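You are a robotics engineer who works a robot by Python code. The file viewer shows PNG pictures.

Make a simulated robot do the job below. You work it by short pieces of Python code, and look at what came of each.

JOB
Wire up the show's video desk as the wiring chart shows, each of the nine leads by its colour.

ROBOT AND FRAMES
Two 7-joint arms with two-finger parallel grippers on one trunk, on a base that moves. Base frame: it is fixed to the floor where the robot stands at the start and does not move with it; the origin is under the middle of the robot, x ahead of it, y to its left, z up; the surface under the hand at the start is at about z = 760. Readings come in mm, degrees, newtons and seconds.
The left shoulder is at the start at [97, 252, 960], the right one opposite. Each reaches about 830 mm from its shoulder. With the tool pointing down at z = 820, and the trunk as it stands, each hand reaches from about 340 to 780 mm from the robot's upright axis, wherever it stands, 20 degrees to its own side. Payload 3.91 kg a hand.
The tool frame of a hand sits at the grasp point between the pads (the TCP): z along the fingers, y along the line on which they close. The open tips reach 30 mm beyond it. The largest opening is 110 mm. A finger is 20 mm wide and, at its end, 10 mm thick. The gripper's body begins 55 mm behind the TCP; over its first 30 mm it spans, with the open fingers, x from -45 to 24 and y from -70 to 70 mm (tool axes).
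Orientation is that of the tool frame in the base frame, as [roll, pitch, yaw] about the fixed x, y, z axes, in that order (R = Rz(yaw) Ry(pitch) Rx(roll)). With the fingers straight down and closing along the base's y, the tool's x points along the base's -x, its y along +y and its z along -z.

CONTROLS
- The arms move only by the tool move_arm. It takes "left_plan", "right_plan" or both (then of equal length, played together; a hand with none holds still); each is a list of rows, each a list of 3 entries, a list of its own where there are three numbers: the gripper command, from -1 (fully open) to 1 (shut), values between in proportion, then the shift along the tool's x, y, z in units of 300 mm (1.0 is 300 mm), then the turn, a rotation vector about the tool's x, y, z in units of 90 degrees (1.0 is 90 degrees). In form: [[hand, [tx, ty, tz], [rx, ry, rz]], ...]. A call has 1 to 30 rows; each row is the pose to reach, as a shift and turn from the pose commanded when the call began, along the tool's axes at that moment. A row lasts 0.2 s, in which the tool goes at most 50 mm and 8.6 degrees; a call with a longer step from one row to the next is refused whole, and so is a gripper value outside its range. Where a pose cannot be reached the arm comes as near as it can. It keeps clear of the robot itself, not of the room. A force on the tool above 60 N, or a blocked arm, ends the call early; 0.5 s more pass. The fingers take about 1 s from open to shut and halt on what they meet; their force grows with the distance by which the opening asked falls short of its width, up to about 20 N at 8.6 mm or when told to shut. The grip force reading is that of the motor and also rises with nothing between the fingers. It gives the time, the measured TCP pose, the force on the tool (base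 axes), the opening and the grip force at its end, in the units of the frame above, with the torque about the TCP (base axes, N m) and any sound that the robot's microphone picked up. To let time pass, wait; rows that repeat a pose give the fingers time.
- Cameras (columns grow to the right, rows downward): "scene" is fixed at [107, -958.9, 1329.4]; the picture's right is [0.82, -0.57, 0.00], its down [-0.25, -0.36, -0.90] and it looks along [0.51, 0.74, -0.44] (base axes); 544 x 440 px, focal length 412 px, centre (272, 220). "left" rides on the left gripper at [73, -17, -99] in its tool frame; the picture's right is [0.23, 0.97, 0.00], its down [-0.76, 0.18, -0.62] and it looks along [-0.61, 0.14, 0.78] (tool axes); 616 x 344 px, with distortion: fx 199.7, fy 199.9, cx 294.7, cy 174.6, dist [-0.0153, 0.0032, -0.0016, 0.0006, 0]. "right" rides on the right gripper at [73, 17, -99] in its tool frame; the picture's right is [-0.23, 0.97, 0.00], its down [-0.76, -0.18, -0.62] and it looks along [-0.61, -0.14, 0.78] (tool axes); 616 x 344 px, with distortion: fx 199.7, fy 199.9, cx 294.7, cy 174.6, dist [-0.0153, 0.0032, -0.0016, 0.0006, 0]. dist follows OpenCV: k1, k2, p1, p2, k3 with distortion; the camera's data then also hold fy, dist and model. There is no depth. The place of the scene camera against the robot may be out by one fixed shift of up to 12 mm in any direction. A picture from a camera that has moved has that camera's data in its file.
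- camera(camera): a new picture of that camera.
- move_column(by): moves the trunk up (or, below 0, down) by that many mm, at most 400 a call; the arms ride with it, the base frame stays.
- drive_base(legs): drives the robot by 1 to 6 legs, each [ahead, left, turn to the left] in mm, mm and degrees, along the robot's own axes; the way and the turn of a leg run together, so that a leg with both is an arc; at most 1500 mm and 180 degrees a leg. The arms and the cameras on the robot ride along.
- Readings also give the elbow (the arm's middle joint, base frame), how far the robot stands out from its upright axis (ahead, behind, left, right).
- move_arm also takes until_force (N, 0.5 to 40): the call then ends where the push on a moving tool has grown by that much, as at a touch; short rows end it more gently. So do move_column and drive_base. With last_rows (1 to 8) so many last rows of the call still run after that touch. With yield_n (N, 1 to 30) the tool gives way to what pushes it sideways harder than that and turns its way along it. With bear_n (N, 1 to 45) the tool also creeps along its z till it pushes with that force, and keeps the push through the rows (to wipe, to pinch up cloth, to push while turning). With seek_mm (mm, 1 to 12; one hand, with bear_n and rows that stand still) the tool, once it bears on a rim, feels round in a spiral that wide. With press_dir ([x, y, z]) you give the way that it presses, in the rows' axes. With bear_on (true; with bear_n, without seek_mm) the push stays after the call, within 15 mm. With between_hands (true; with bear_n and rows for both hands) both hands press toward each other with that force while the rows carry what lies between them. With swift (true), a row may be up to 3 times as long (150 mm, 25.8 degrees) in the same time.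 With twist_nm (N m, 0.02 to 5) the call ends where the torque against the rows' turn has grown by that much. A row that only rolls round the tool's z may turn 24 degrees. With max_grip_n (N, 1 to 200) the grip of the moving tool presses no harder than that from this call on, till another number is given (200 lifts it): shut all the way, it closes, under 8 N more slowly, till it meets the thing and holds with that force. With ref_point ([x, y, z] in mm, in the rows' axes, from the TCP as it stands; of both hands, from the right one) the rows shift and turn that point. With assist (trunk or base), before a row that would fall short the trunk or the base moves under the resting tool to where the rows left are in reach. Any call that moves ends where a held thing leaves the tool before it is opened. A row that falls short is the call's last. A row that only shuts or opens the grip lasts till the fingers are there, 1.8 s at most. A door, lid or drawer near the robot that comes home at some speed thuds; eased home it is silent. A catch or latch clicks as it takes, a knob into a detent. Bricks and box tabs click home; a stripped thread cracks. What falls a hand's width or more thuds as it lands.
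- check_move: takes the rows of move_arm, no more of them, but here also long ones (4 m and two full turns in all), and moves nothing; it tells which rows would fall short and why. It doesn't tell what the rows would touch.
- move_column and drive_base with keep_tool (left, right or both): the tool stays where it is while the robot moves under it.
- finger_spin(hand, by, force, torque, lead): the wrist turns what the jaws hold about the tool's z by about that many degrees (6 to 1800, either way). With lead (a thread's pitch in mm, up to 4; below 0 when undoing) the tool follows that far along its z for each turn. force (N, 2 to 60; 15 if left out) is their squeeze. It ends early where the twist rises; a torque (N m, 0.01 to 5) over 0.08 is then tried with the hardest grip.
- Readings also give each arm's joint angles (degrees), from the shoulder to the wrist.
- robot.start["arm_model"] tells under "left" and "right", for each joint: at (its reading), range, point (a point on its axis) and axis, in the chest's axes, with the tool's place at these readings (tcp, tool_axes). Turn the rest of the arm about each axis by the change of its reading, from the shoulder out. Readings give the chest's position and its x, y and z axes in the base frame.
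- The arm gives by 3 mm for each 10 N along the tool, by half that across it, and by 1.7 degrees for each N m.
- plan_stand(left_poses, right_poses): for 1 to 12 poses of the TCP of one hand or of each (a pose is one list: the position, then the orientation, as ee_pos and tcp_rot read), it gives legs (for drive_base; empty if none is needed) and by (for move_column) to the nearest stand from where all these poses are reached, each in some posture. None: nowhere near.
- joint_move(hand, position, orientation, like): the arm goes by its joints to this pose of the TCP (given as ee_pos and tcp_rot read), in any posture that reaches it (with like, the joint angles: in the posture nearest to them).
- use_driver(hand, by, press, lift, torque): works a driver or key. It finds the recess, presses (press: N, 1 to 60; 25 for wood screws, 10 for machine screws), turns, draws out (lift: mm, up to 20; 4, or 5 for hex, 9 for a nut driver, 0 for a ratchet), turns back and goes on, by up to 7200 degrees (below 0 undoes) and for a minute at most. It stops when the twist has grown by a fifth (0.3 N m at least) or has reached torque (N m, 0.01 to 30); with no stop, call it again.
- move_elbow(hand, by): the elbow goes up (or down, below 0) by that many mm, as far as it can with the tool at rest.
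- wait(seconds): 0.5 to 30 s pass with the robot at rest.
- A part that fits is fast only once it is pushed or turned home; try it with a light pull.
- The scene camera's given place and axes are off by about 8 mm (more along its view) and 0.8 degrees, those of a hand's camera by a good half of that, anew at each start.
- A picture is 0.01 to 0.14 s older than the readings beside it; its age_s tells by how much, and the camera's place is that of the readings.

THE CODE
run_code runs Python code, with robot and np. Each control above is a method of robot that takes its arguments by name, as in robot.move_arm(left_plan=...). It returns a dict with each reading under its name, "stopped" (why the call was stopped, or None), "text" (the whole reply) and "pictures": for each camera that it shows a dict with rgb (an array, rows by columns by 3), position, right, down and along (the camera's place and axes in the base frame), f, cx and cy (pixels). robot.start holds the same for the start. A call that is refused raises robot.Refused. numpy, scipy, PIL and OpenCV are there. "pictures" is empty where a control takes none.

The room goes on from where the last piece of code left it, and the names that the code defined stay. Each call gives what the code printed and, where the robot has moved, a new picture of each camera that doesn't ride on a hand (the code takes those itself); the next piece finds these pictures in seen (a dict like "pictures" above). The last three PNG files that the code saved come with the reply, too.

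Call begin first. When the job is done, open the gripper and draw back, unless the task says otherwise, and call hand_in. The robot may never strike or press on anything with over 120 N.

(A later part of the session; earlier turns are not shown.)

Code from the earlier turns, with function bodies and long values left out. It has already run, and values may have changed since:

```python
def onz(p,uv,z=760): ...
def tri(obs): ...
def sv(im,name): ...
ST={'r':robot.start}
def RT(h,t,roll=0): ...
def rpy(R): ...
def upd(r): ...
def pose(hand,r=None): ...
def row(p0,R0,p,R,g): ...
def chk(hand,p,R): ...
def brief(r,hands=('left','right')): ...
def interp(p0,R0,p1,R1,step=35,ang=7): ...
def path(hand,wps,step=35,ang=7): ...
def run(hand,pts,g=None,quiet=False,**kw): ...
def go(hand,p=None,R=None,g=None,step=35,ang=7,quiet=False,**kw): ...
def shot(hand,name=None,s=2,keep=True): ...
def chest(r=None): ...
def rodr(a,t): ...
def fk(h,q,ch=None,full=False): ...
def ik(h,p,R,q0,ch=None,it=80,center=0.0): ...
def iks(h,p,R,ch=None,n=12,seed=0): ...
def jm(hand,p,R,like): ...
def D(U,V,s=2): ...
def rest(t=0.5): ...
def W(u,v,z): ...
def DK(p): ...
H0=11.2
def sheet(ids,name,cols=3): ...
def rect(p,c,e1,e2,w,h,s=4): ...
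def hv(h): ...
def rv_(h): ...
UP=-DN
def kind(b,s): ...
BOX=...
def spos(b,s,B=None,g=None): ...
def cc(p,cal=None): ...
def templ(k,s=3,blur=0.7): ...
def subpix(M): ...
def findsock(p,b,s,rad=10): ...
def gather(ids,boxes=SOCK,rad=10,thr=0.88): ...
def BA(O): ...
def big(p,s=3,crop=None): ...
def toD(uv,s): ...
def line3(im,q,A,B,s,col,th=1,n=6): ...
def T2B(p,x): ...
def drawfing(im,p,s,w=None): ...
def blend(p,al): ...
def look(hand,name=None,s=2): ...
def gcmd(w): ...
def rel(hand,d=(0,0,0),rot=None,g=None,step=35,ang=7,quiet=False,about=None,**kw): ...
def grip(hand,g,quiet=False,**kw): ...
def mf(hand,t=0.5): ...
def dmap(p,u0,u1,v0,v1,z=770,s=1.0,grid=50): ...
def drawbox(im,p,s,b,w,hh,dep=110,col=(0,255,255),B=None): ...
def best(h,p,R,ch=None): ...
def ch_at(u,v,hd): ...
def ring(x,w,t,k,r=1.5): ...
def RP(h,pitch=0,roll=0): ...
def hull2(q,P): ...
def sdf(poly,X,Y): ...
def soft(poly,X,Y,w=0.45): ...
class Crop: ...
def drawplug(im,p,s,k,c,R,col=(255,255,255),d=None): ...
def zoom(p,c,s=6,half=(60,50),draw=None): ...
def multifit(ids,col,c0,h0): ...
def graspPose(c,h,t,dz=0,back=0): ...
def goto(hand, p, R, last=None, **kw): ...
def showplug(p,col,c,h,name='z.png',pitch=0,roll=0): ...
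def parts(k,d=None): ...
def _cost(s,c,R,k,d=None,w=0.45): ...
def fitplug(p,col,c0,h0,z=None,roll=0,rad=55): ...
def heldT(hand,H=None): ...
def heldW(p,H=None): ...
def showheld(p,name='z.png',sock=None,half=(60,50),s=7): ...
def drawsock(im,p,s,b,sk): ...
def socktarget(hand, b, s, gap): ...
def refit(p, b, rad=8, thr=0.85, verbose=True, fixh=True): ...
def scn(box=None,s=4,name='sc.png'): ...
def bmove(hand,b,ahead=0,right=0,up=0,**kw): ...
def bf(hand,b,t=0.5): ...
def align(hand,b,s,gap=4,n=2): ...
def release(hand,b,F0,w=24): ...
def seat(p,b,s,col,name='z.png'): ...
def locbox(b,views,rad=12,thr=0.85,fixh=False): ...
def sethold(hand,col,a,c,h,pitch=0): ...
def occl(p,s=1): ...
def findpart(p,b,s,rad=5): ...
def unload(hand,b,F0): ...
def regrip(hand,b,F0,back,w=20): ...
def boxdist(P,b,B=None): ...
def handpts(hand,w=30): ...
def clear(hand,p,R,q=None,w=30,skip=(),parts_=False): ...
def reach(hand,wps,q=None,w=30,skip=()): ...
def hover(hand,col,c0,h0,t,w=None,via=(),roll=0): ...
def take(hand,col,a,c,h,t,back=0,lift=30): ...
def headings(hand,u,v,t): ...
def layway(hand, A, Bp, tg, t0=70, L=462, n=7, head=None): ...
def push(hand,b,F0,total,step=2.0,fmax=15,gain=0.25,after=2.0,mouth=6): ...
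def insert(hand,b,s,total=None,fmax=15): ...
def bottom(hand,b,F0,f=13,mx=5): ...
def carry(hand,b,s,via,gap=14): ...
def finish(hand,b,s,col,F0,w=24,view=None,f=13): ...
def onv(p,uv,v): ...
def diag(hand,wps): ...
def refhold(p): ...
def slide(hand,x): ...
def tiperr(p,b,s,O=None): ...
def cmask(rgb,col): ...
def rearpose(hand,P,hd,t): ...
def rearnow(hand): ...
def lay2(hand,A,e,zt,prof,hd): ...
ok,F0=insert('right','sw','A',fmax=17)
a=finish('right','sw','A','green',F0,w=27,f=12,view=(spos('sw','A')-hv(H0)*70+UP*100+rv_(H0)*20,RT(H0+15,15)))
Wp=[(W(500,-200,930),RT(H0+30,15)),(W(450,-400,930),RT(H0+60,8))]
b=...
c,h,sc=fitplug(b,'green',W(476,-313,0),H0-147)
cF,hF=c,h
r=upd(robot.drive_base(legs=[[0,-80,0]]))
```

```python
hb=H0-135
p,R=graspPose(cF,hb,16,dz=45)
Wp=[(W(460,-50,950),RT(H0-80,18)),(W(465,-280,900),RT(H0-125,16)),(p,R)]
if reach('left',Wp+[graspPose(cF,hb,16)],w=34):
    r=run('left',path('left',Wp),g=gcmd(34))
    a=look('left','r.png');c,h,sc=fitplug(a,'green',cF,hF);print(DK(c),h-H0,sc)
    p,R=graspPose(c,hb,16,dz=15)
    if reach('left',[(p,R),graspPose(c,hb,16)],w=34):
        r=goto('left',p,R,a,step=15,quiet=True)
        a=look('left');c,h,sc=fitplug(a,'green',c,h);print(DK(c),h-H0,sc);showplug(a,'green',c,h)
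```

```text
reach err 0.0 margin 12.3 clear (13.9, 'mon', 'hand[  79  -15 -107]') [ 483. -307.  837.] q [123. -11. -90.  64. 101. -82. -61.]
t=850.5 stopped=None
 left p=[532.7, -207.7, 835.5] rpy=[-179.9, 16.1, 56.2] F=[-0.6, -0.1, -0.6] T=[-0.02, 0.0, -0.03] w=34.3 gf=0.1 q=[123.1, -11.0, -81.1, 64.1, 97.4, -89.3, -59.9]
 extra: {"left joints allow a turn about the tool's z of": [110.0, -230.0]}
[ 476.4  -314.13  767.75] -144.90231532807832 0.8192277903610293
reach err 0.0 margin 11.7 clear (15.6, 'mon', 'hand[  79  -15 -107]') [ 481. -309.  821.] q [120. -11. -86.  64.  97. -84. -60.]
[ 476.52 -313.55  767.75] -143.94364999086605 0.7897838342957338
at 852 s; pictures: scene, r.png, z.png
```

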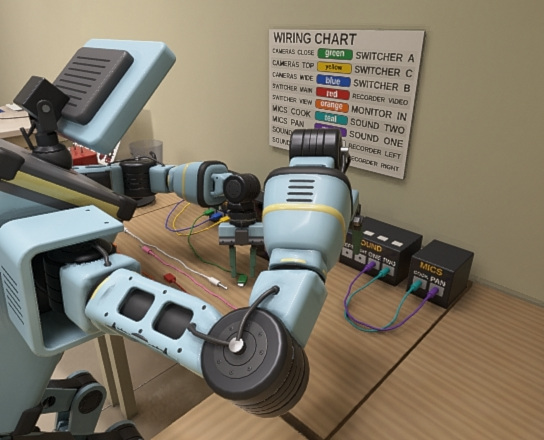

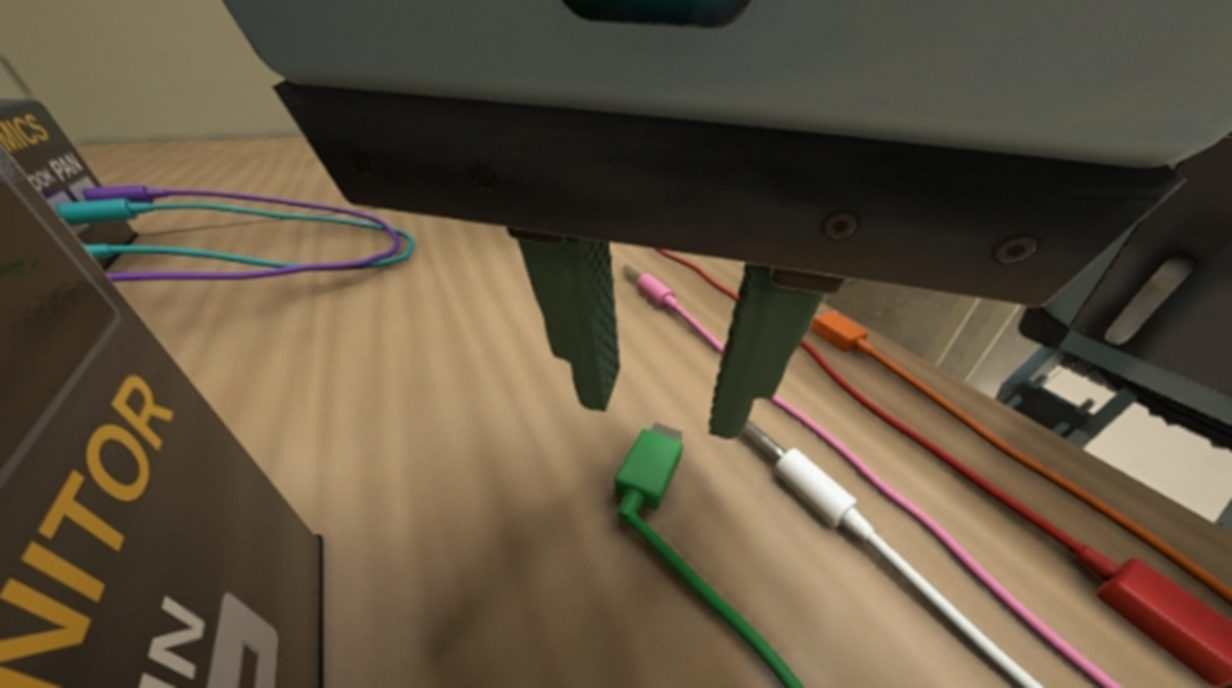

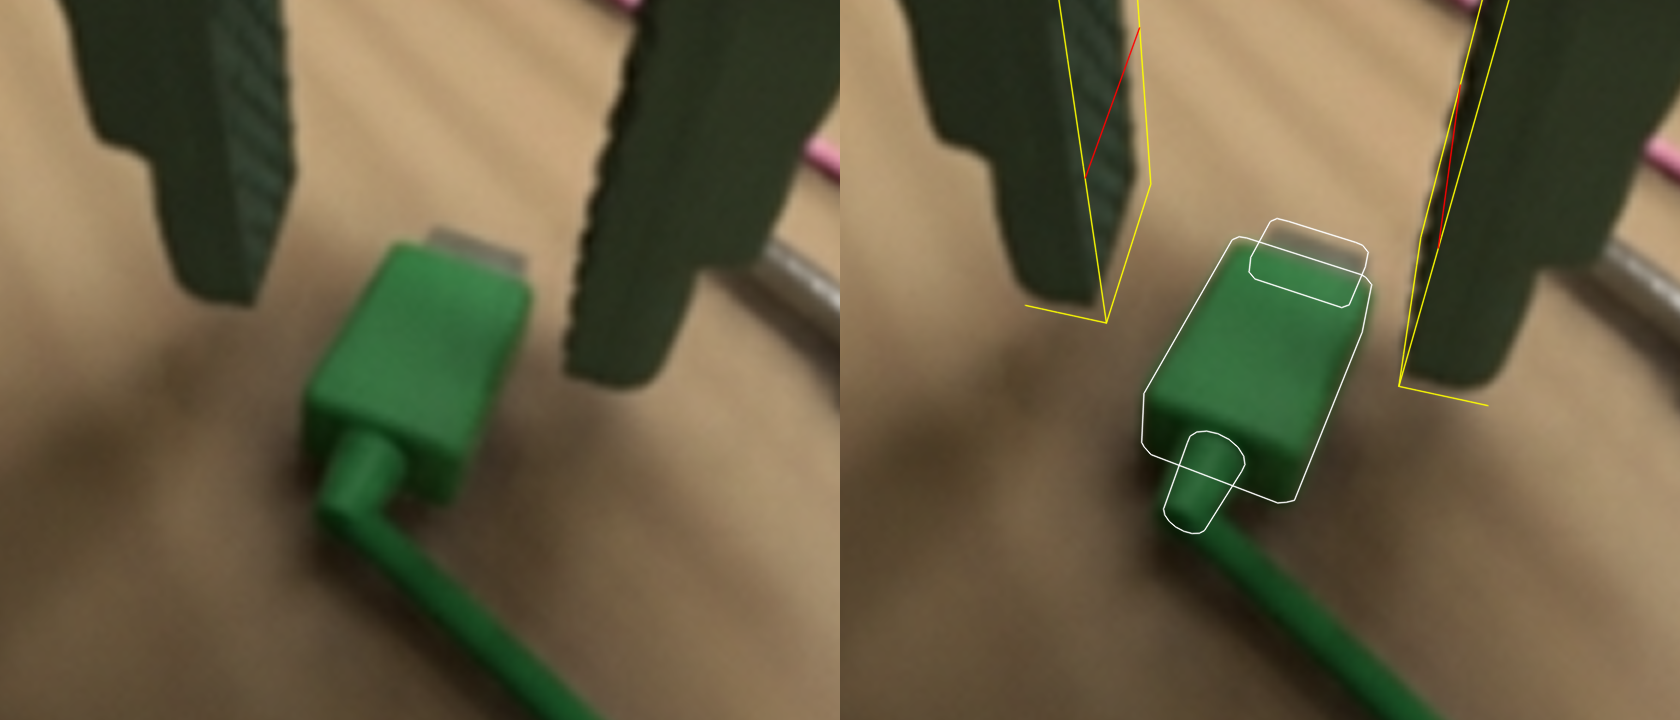

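```python
a=take('left','green',a,c-hv(h)*0.5,hb,16);x=refhold(a);slide('left',x);sv(showheld(a,None),'z0.png')
if 17<ST['r']['left_width']<21:
    a=carry('left','cam','C',[(W(470,-230,850),RT(H0-115,16)),(W(490,-110,930),RT(H0-80,22)),(W(490,30,1030),RT(H0-40,30)),(W(560,110,970),RT(H0-10,22)),(W(640,105,865),RT(H0,16))])
```

```text
touch True dz -0.7
in tool [-0.72 -0.38 25.32] dh -8.4 ahead 7.5
width 19.0
width 19.0
slide in hand -2.0
reach err 0.0 margin 15.3 clear (9.3, 'cam', 'hand[-10 -21  27]') [693.  98. 825.] q [126.  33. -88.  72.  79. -80.  39.]
(array([14.21, -1.19,  0.65]), array([ 0.23, -0.07, -0.13]), 'part 0.97 0.43') width 19.0
at 869 s; pictures: scene, z0.png, r.png, z.png
```

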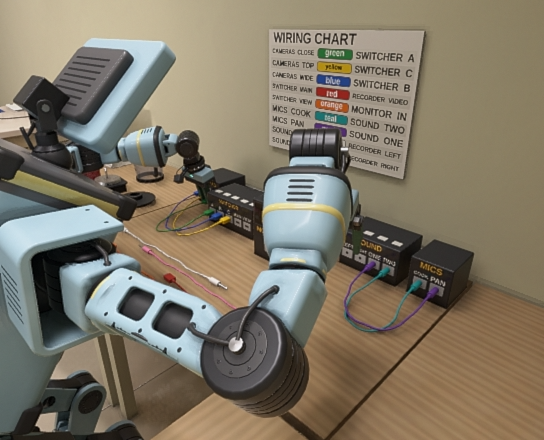

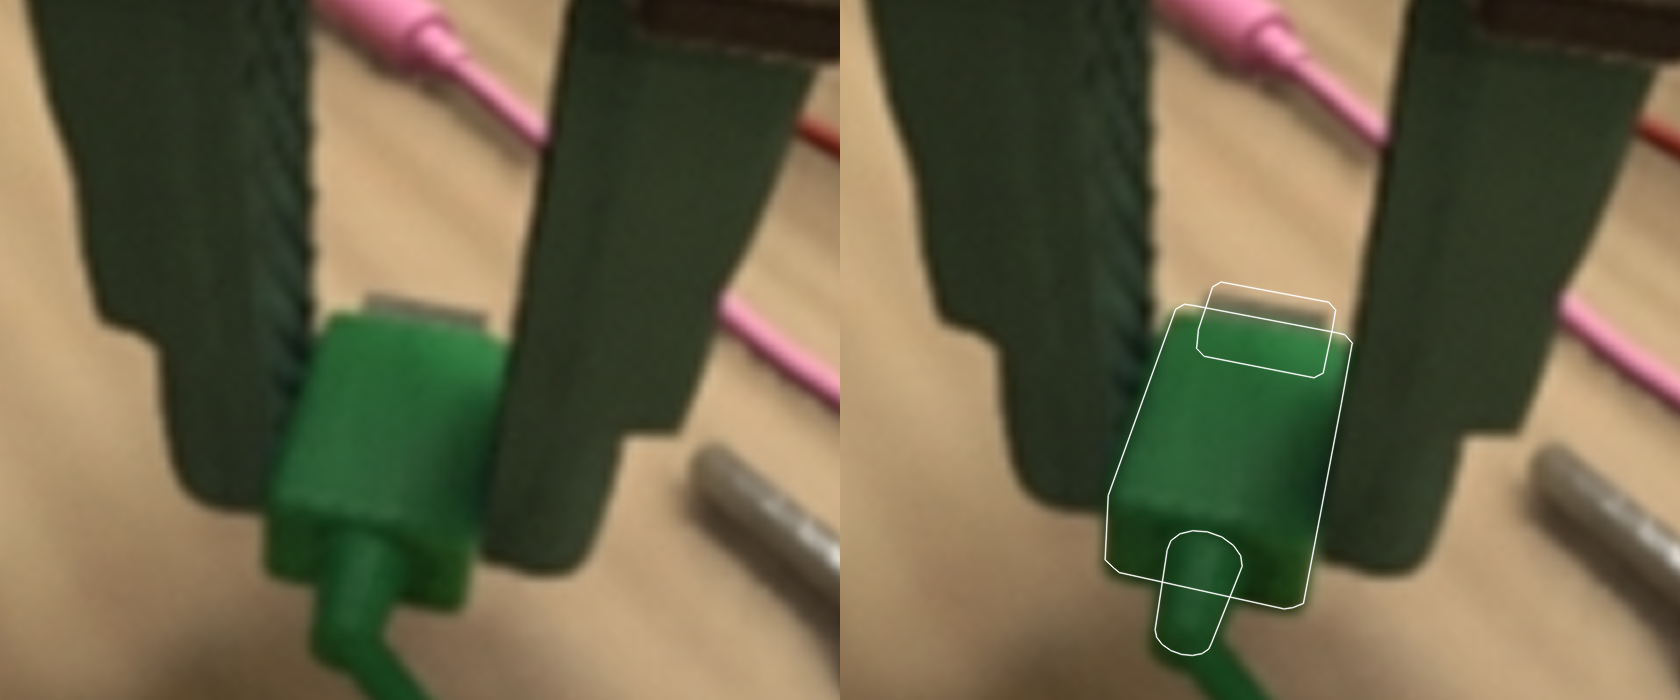

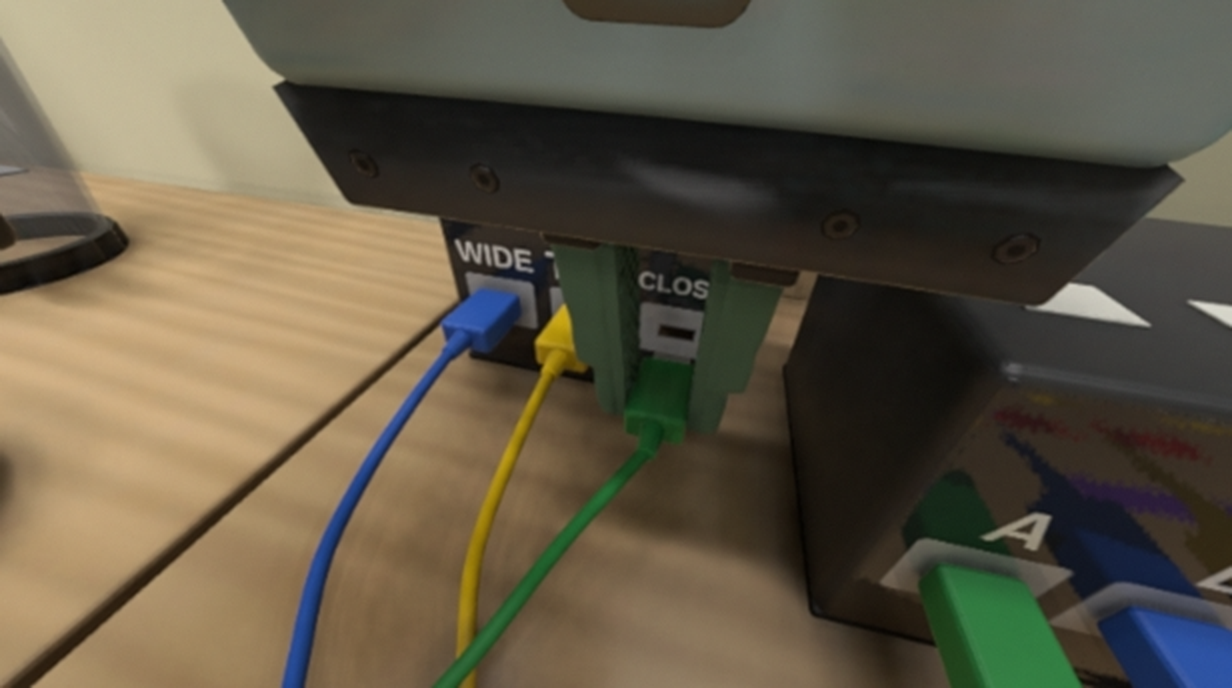

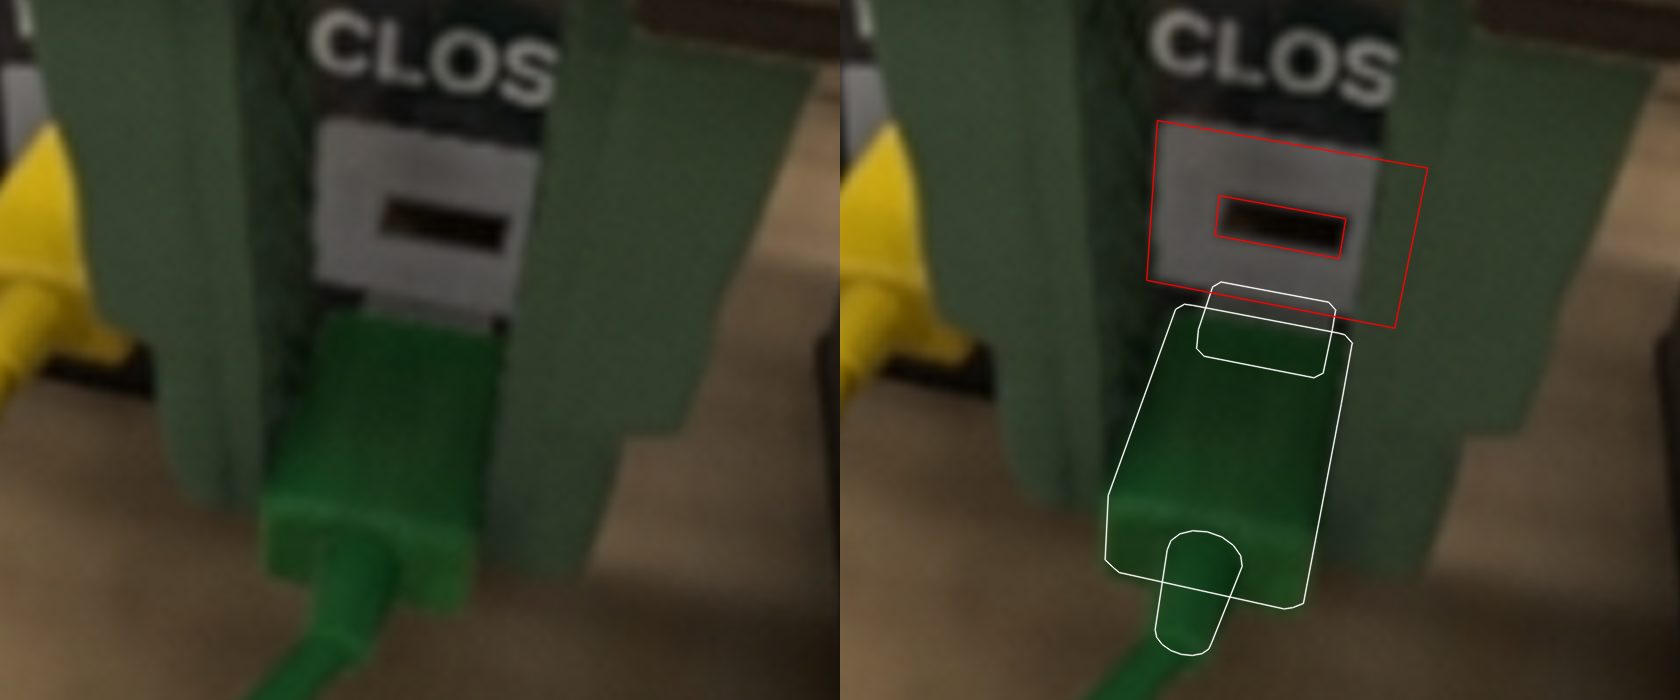

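```python
ok,F0=insert('left','cam','C',fmax=17)
if ok:
    a=finish('left','cam','C','green',F0,w=27,view=(spos('cam','C')-hv(H0)*85+UP*110-rv_(H0)*30,RT(H0-10,15)))
```

```text
err [14.19 -1.09  0.61] ang [ 0.23 -0.07 -0.14] plates part 0.97 0.43
err [3.85 0.48 0.2 ] ang [ 0.22 -0.03 -0.12] plates part 0.97 0.25
err [ 5.05 -0.23 -0.02] ang [ 0.17 -0.   -0.12] plates part 0.97 0.26
t=873.4 stopped=stopped in row 5 (left hand): the force on the tool changed by as much as was asked; the commanded pose now lies on the row's line, as far along as the tool got
 left p=[656.6, 230.9, 825.2] rpy=[-179.8, 15.5, -168.8] F=[1.0, 0.3, -0.1] T=[0.03, -0.01, 0.01] w=19.0 gf=20.4 q=[123.3, 33.1, -83.3, 72.4, 76.7, -82.2, 39.2]
 extra: {"left joints allow a turn about the tool's z of": [210.0, -130.0], 'stopped in row 5 (left hand)': "the force on the tool changed by as much as was asked; the commanded pose now lies on the row's line, as far along as the tool got"}
at mouth (array([-0.24,  0.27, -0.92]), array([ 0.13, -0.1 , -0.08]), 'part 0.99 0.17')
1/1.0:(-1.5 -0.2 1.8)  2/2.4:(-2.4 -0.3 1.7)  4/3.7:(-4.3 1.2 0.5)  5/5.0:(-6.3 0.5 0.2)  6/4.6:(-7.7 -0.9 1.4)  7/5.4:(-9.5 -0.7 0.7)  8/5.8:(-10.3 -0.4 0.5)  10/8.3:(-8.6 0.9 0.8)  11/9.5:(-8.6 -0.1 -0.4)['snap']  12/9.4:(-9.0 0.0 -1.1)  13/11.0:(-10.5 1.5 -1.0)
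width 19.0 snap 10.799999999999999
tip (array([-10.29,  -1.27,  -1.15]), array([ 0.34, -0.85, -0.13]), 0)
bottom ['-10.7', '-12.4', '-15.6']
before opening [-3.56  0.01 -1.31]
reach err 0.0 margin 24.2 clear (8.5, 'sw', 'hand[ 10 -60  27]') [660. 107. 894.] q [130.  43. -80.  86.  84. -91.  32.]
at 894 s; pictures: scene, r.png, z.png
```

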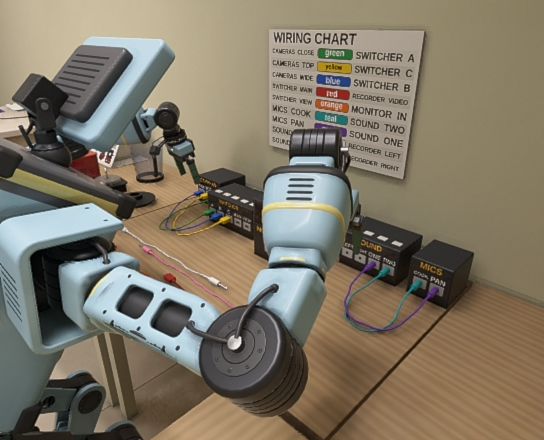

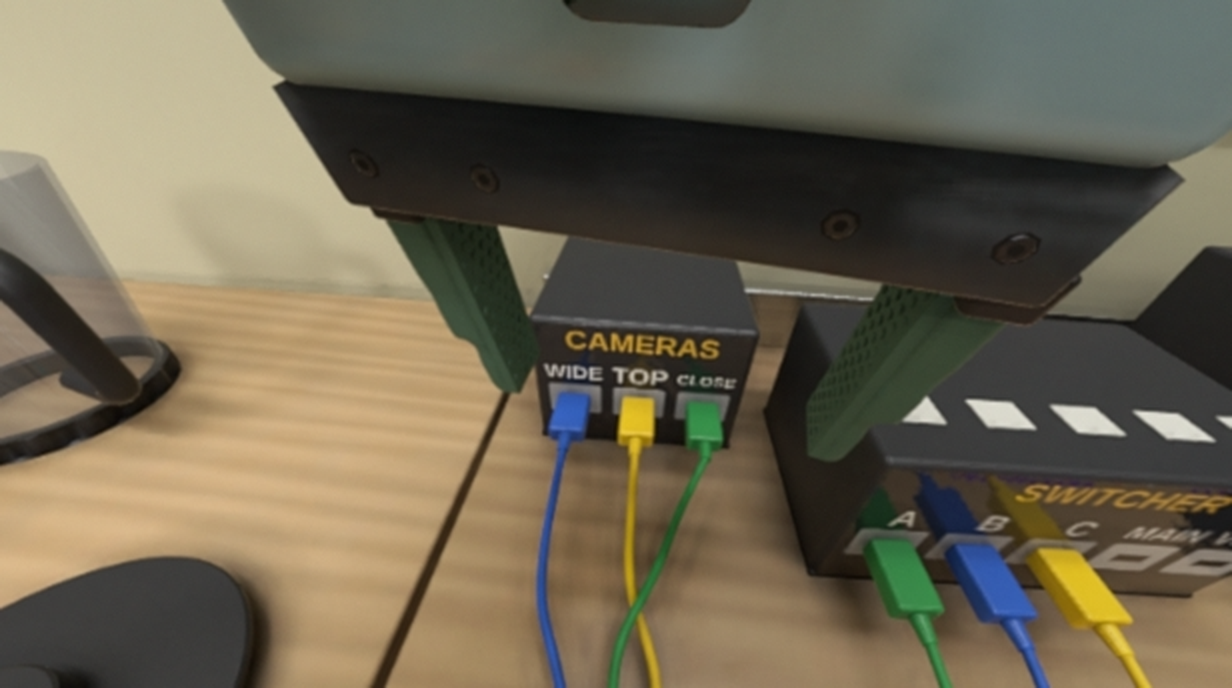

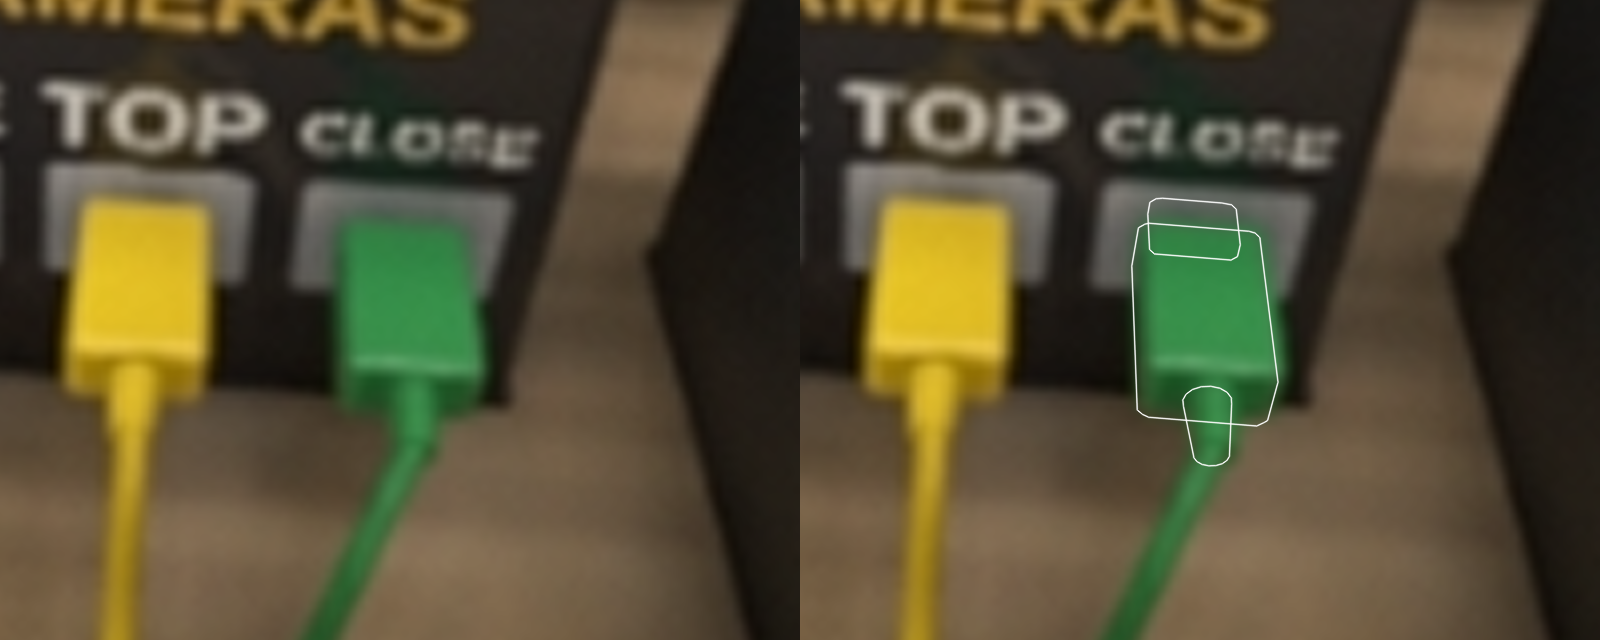

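```python
r=run('left',path('left',[(W(580,140,960),RT(H0,20)),(W(420,220,1000),RT(H0-20,25))]),quiet=True)
a,c,h=hover('right','white',W(423,-272,0),H0-90,18,w=24,via=[(W(470,-430,930),RT(H0-30,18)),(W(440,-310,880),RT(H0-80,18))])
```

```text
reach err 0.0 margin 0.0 clear (90.4, 'mon', 'hand[-45  54 -57]') [ 451. -355.  899.] q [ 165.    7. -138.  117.  115.  -59.  172.]
fit [ 423.1  -271.46  769.  ] h -76.8 sc 0.93
reach err 0.0 margin 0.0 clear (112.7, 'mon', 'hand[-45  56 -85]') [ 423. -266.  825.] q [ 164.    8. -136.  118.  113.  -61.  172.]
fit [ 423.42 -271.15  769.  ] h -77.6 sc 0.75
at 903 s; pictures: scene, z.png
```

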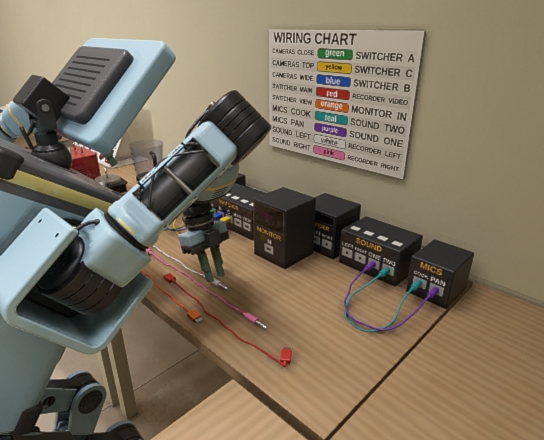

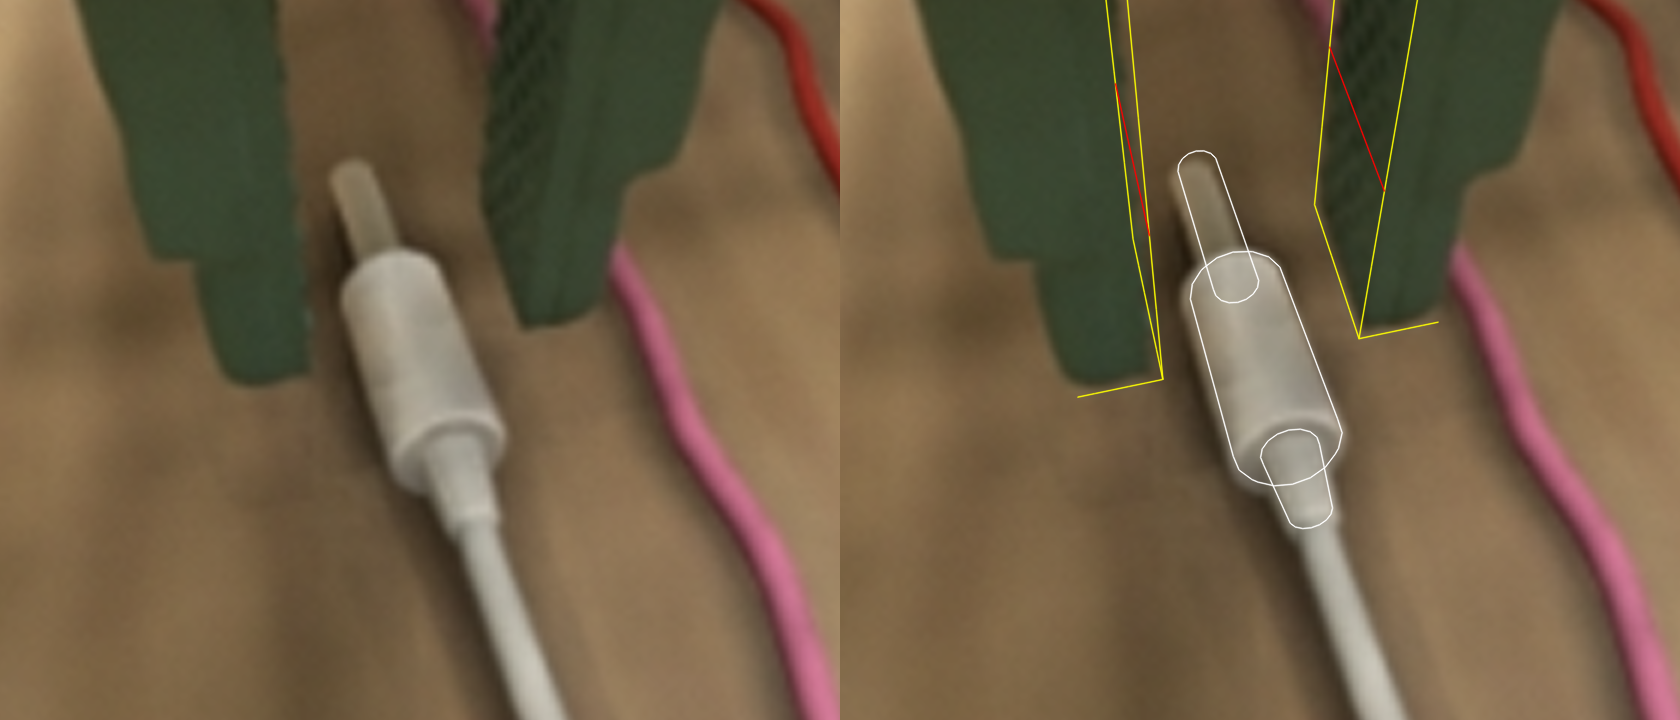

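```python
a=take('right','white',a,c,h,18,lift=20);x=refhold(a)
Wd=[(W(470,-400,850),RT(H0-85,18)),(W(480,-600,880),RT(H0-75,25)),(W(485,-800,930),RT(H0-70,35)),(W(490,-850,960),RT(H0-70,38))]
Wb=[(W(520,-720,1060),RT(H0-45,40)),(W(580,-540,1020),RT(H0-15,32)),(W(620,-460,900),RT(H0,20))]
print(ST['r']['right_joint angles'])
reach('right',Wd+Wb+[socktarget('right','snd','L',30),socktarget('right','snd','L',-25)],w=13)
diag('right',Wd+Wb)
```

```text
touch True dz -0.8
in tool [ 1.37 -0.42 23.69] dh -0.5 ahead 6.1
width 12.5
width 12.5
slide in hand -0.5
[164.0, 11.7, -131.7, 117.9, 113.5, -66.4, 172.1]
reach err 0.0 margin 0.6 clear (5.0, 'rec', 'hand[-45  54 -57]') [ 696. -452.  823.] q [123.  41. -83.  73.  76. -77.  32.]
at 908 s; pictures: scene, z.png
```

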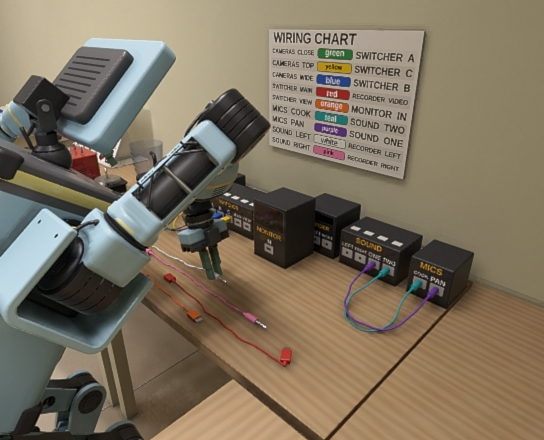

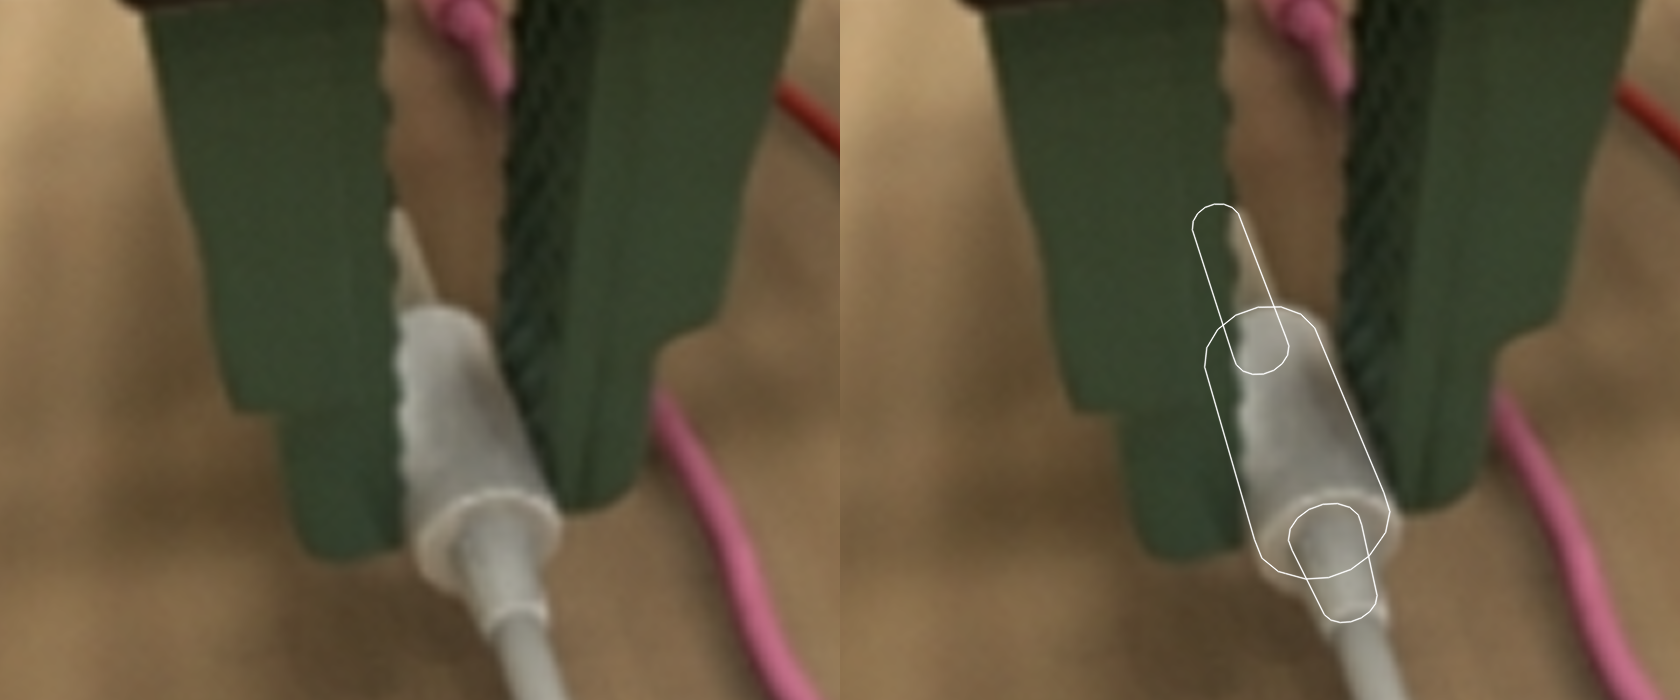

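```python
r=run('right',path('right',Wd,step=14,ang=3));scn((180,180,500,420),4)
```

```text
t=917.7 stopped=None
 right p=[646.0, -740.2, 959.8] rpy=[179.8, 37.7, 121.4] F=[-1.1, -0.2, -1.0] T=[0.0, 0.01, 0.01] w=12.5 gf=19.7 q=[151.8, 82.9, -99.4, 84.5, 56.1, -92.0, 65.5]
 extra: {"right joints allow a turn about the tool's z of": [100.0, -230.0]}
at 918 s; pictures: scene, sc.png
```

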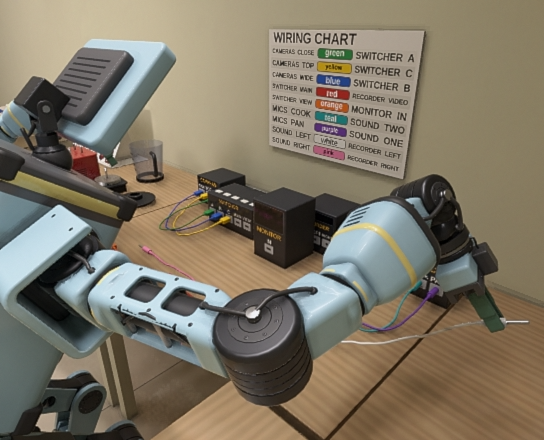

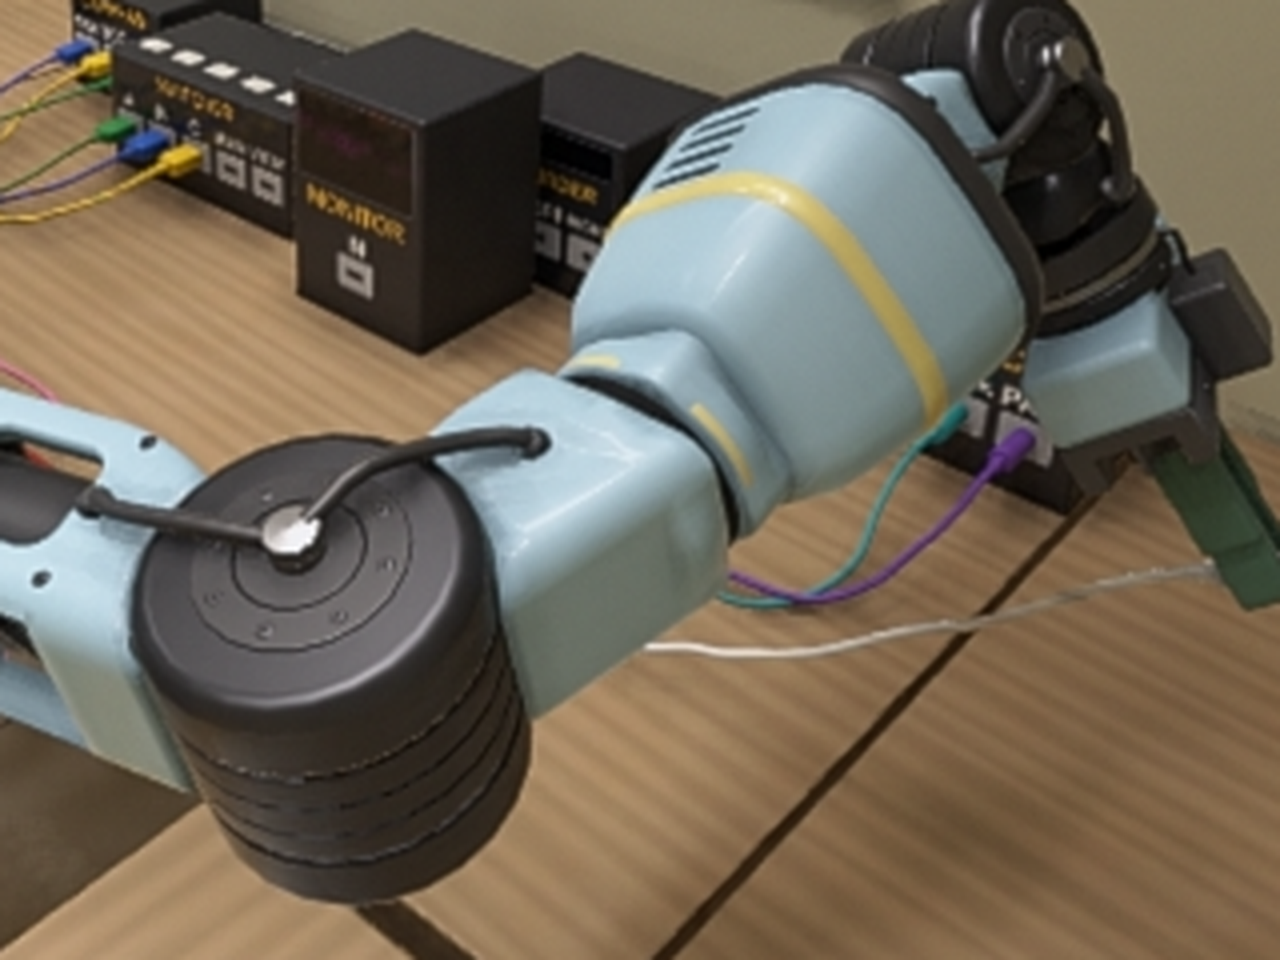

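```python
r=run('right',path('right',Wb,step=14,ang=3),quiet=True)
a=look('right','r0.png');BOX['rec'];print(DK(np.r_[BOX['rec'][:2],0]));print(refit(a,'rec',rad=14))
a=carry('right','snd','L',[])
```

```text
[ 722.  -345.5    0. ]
[('R', 0.98, array([-1.94, -0.61]))]
[('R', array([363.92, 137.66]), np.float32(0.975541), array([-1.94, -0.61]))]
reach err 0.0 margin 31.8 clear (5.0, 'rec', 'hand[-45  54 -57]') [ 696. -452.  823.] q [125.  41. -86.  74.  78. -76.  33.]
(array([13.73, -1.37, -0.26]), array([-0.09, -0.25, -0.35]), 'part 0.98 0.17') width 12.5
at 929 s; pictures: scene, r0.png, r.png, z.png
```

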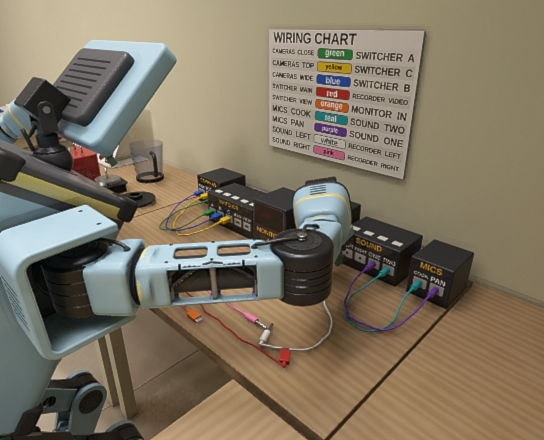

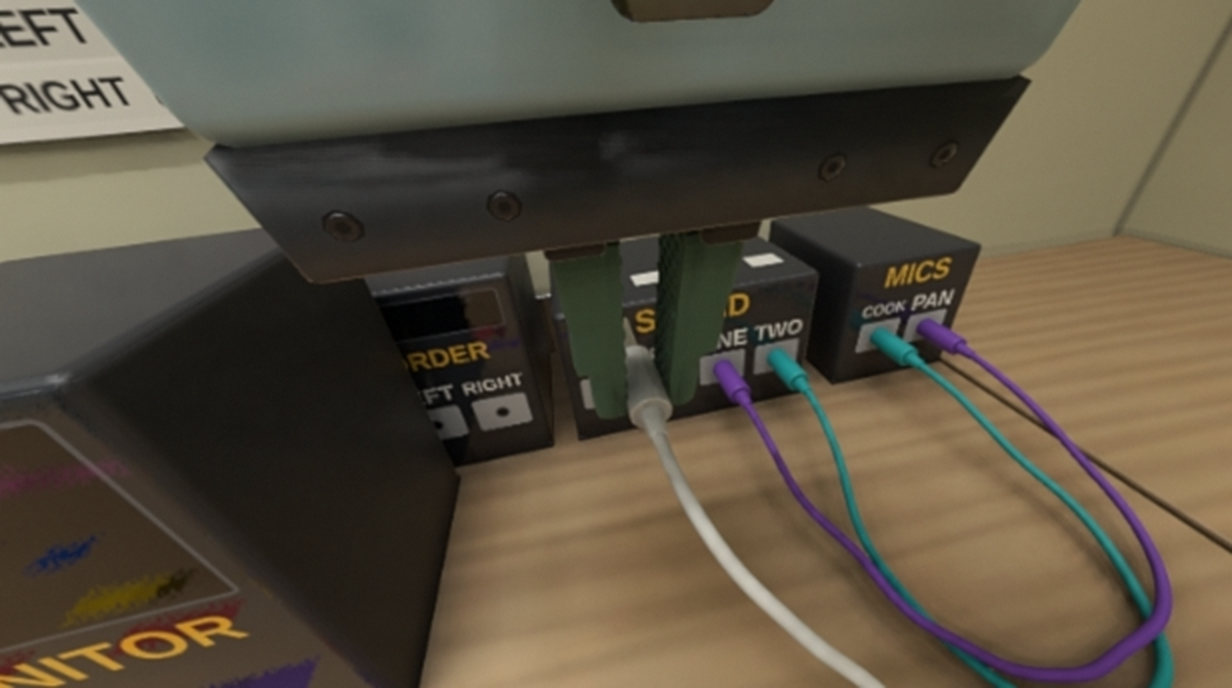

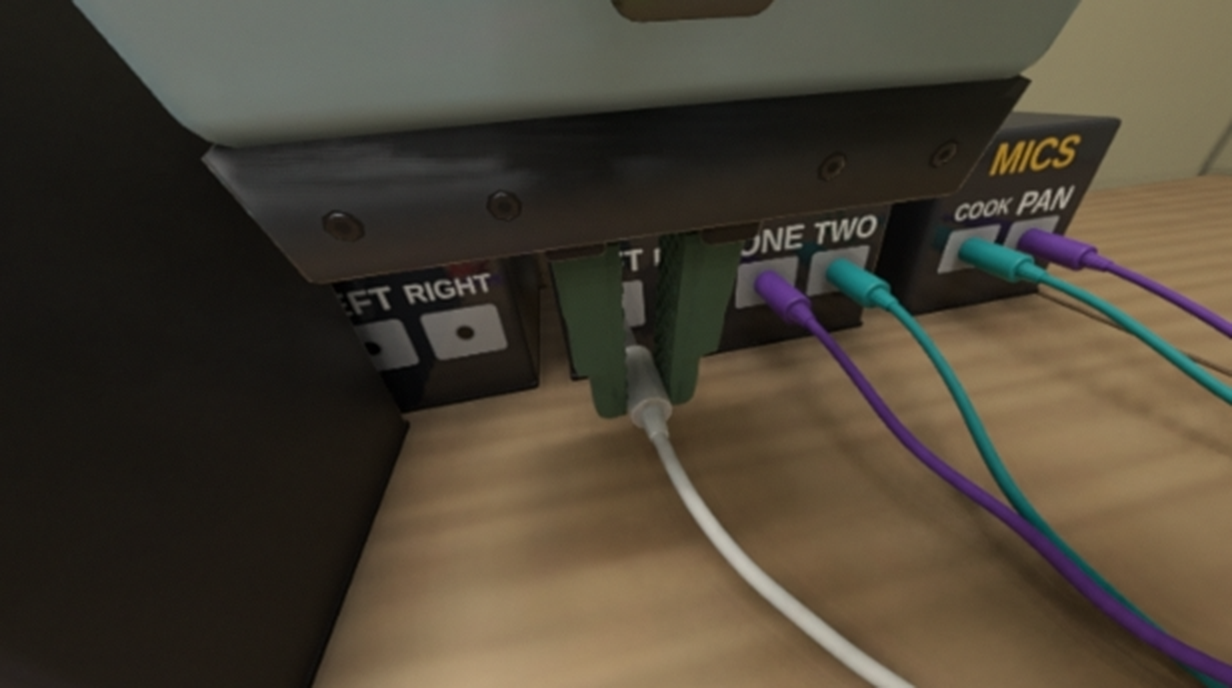

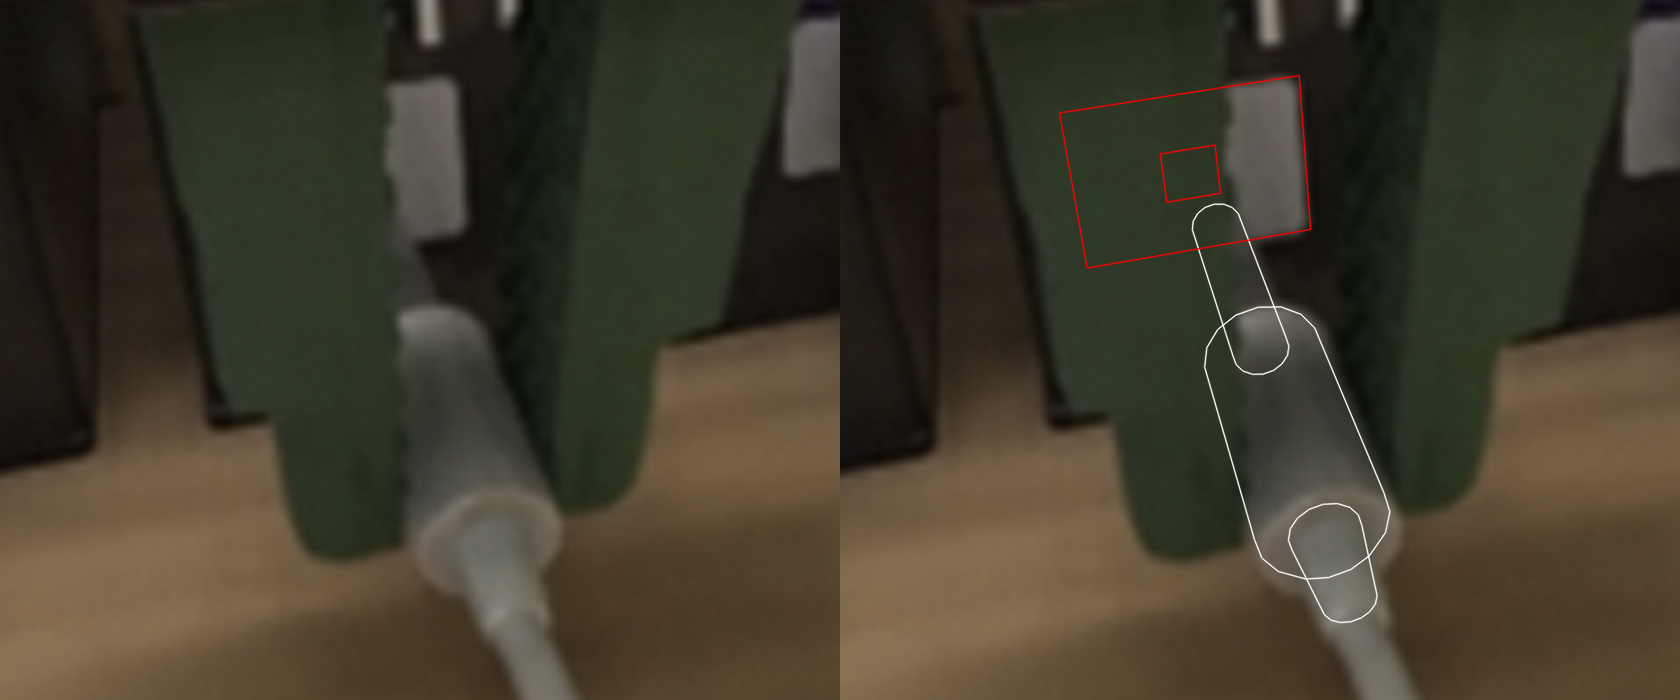

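```python
locbox('rec',[a],fixh=True)
ok,F0=insert('right','snd','L',fmax=15)
```

```text
rec face [ 721.92 -343.95] h 11.2 n 1 res 0.00 | from start [-0.08  1.55] 1.5 mm 0.0 deg
err [13.76 -1.48 -0.23] ang [-0.09 -0.26 -0.3 ] plates part 0.98 0.17
err [3.75 1.86 1.1 ] ang [-0.13 -0.24 -0.31] plates part 0.96 0.17
err [ 5.34 -1.79 -1.41] ang [-0.13 -0.24 -0.32] plates part 0.97 0.17
t=933.9 stopped=stopped in row 5 (right hand): the force on the tool changed by as much as was asked; the commanded pose now lies on the row's line, as far along as the tool got
 right p=[746.8, -315.1, 823.9] rpy=[179.8, 18.9, -168.0] F=[-0.6, 0.9, -1.3] T=[0.03, 0.0, 0.02] w=12.5 gf=19.5 q=[127.5, 45.5, -90.6, 81.1, 80.1, -75.2, 36.3]
 extra: {"right joints allow a turn about the tool's z of": [140.0, -210.0], 'stopped in row 5 (right hand)': "the force on the tool changed by as much as was asked; the commanded pose now lies on the row's line, as far along as the tool got"}
at mouth (array([-1.18,  1.9 , -0.43]), array([-0.11, -0.23, -0.38]), 'part 0.94 0.14')
2/1.2:(-2.4 -0.6 0.2)  4/2.3:(-5.8 -3.0 -1.2)  6/6.1:(0.1 -2.3 -1.2)  8/7.1:(-0.9 -1.5 0.1)  10/10.0:(-2.3 -2.9 0.1)  12/11.3:(-4.0 -2.2 0.5)  14/13.5:(-2.8 -0.9 -0.9)  16/15.7:(-3.2 -0.2 0.0)  18/19.0:(-5.3 -0.3 0.6)  20/18.7:(-7.6 -0.2 0.9)  22/19.5:(-9.1 0.0 1.0)  23/20.4:(-11.9 -1.1 1.1)  24/20.7:(-12.2 -1.4 -0.2)  25/21.1:(-9.0 -1.2 0.9)  26/23.7:(-8.9 -0.0 -0.3)  28/26.4:(-9.1 0.0 -0.6)  29/25.7:(-8.9 0.4 -0.2)  31/28.9:(-9.3 0.6 -0.2)  32/29.5:(-9.0 -0.8 -0.9)['snap']  33/30.1:(-10.1 0.3 1.1)  34/30.2:(-11.4 -0.4 -0.7)
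width 12.5 snap 32.0
tip (array([-30.86,   1.97,  -0.56]), array([ 0.36, -1.07, -0.1 ]), 0)
at 955 s; pictures: scene, z.png
```

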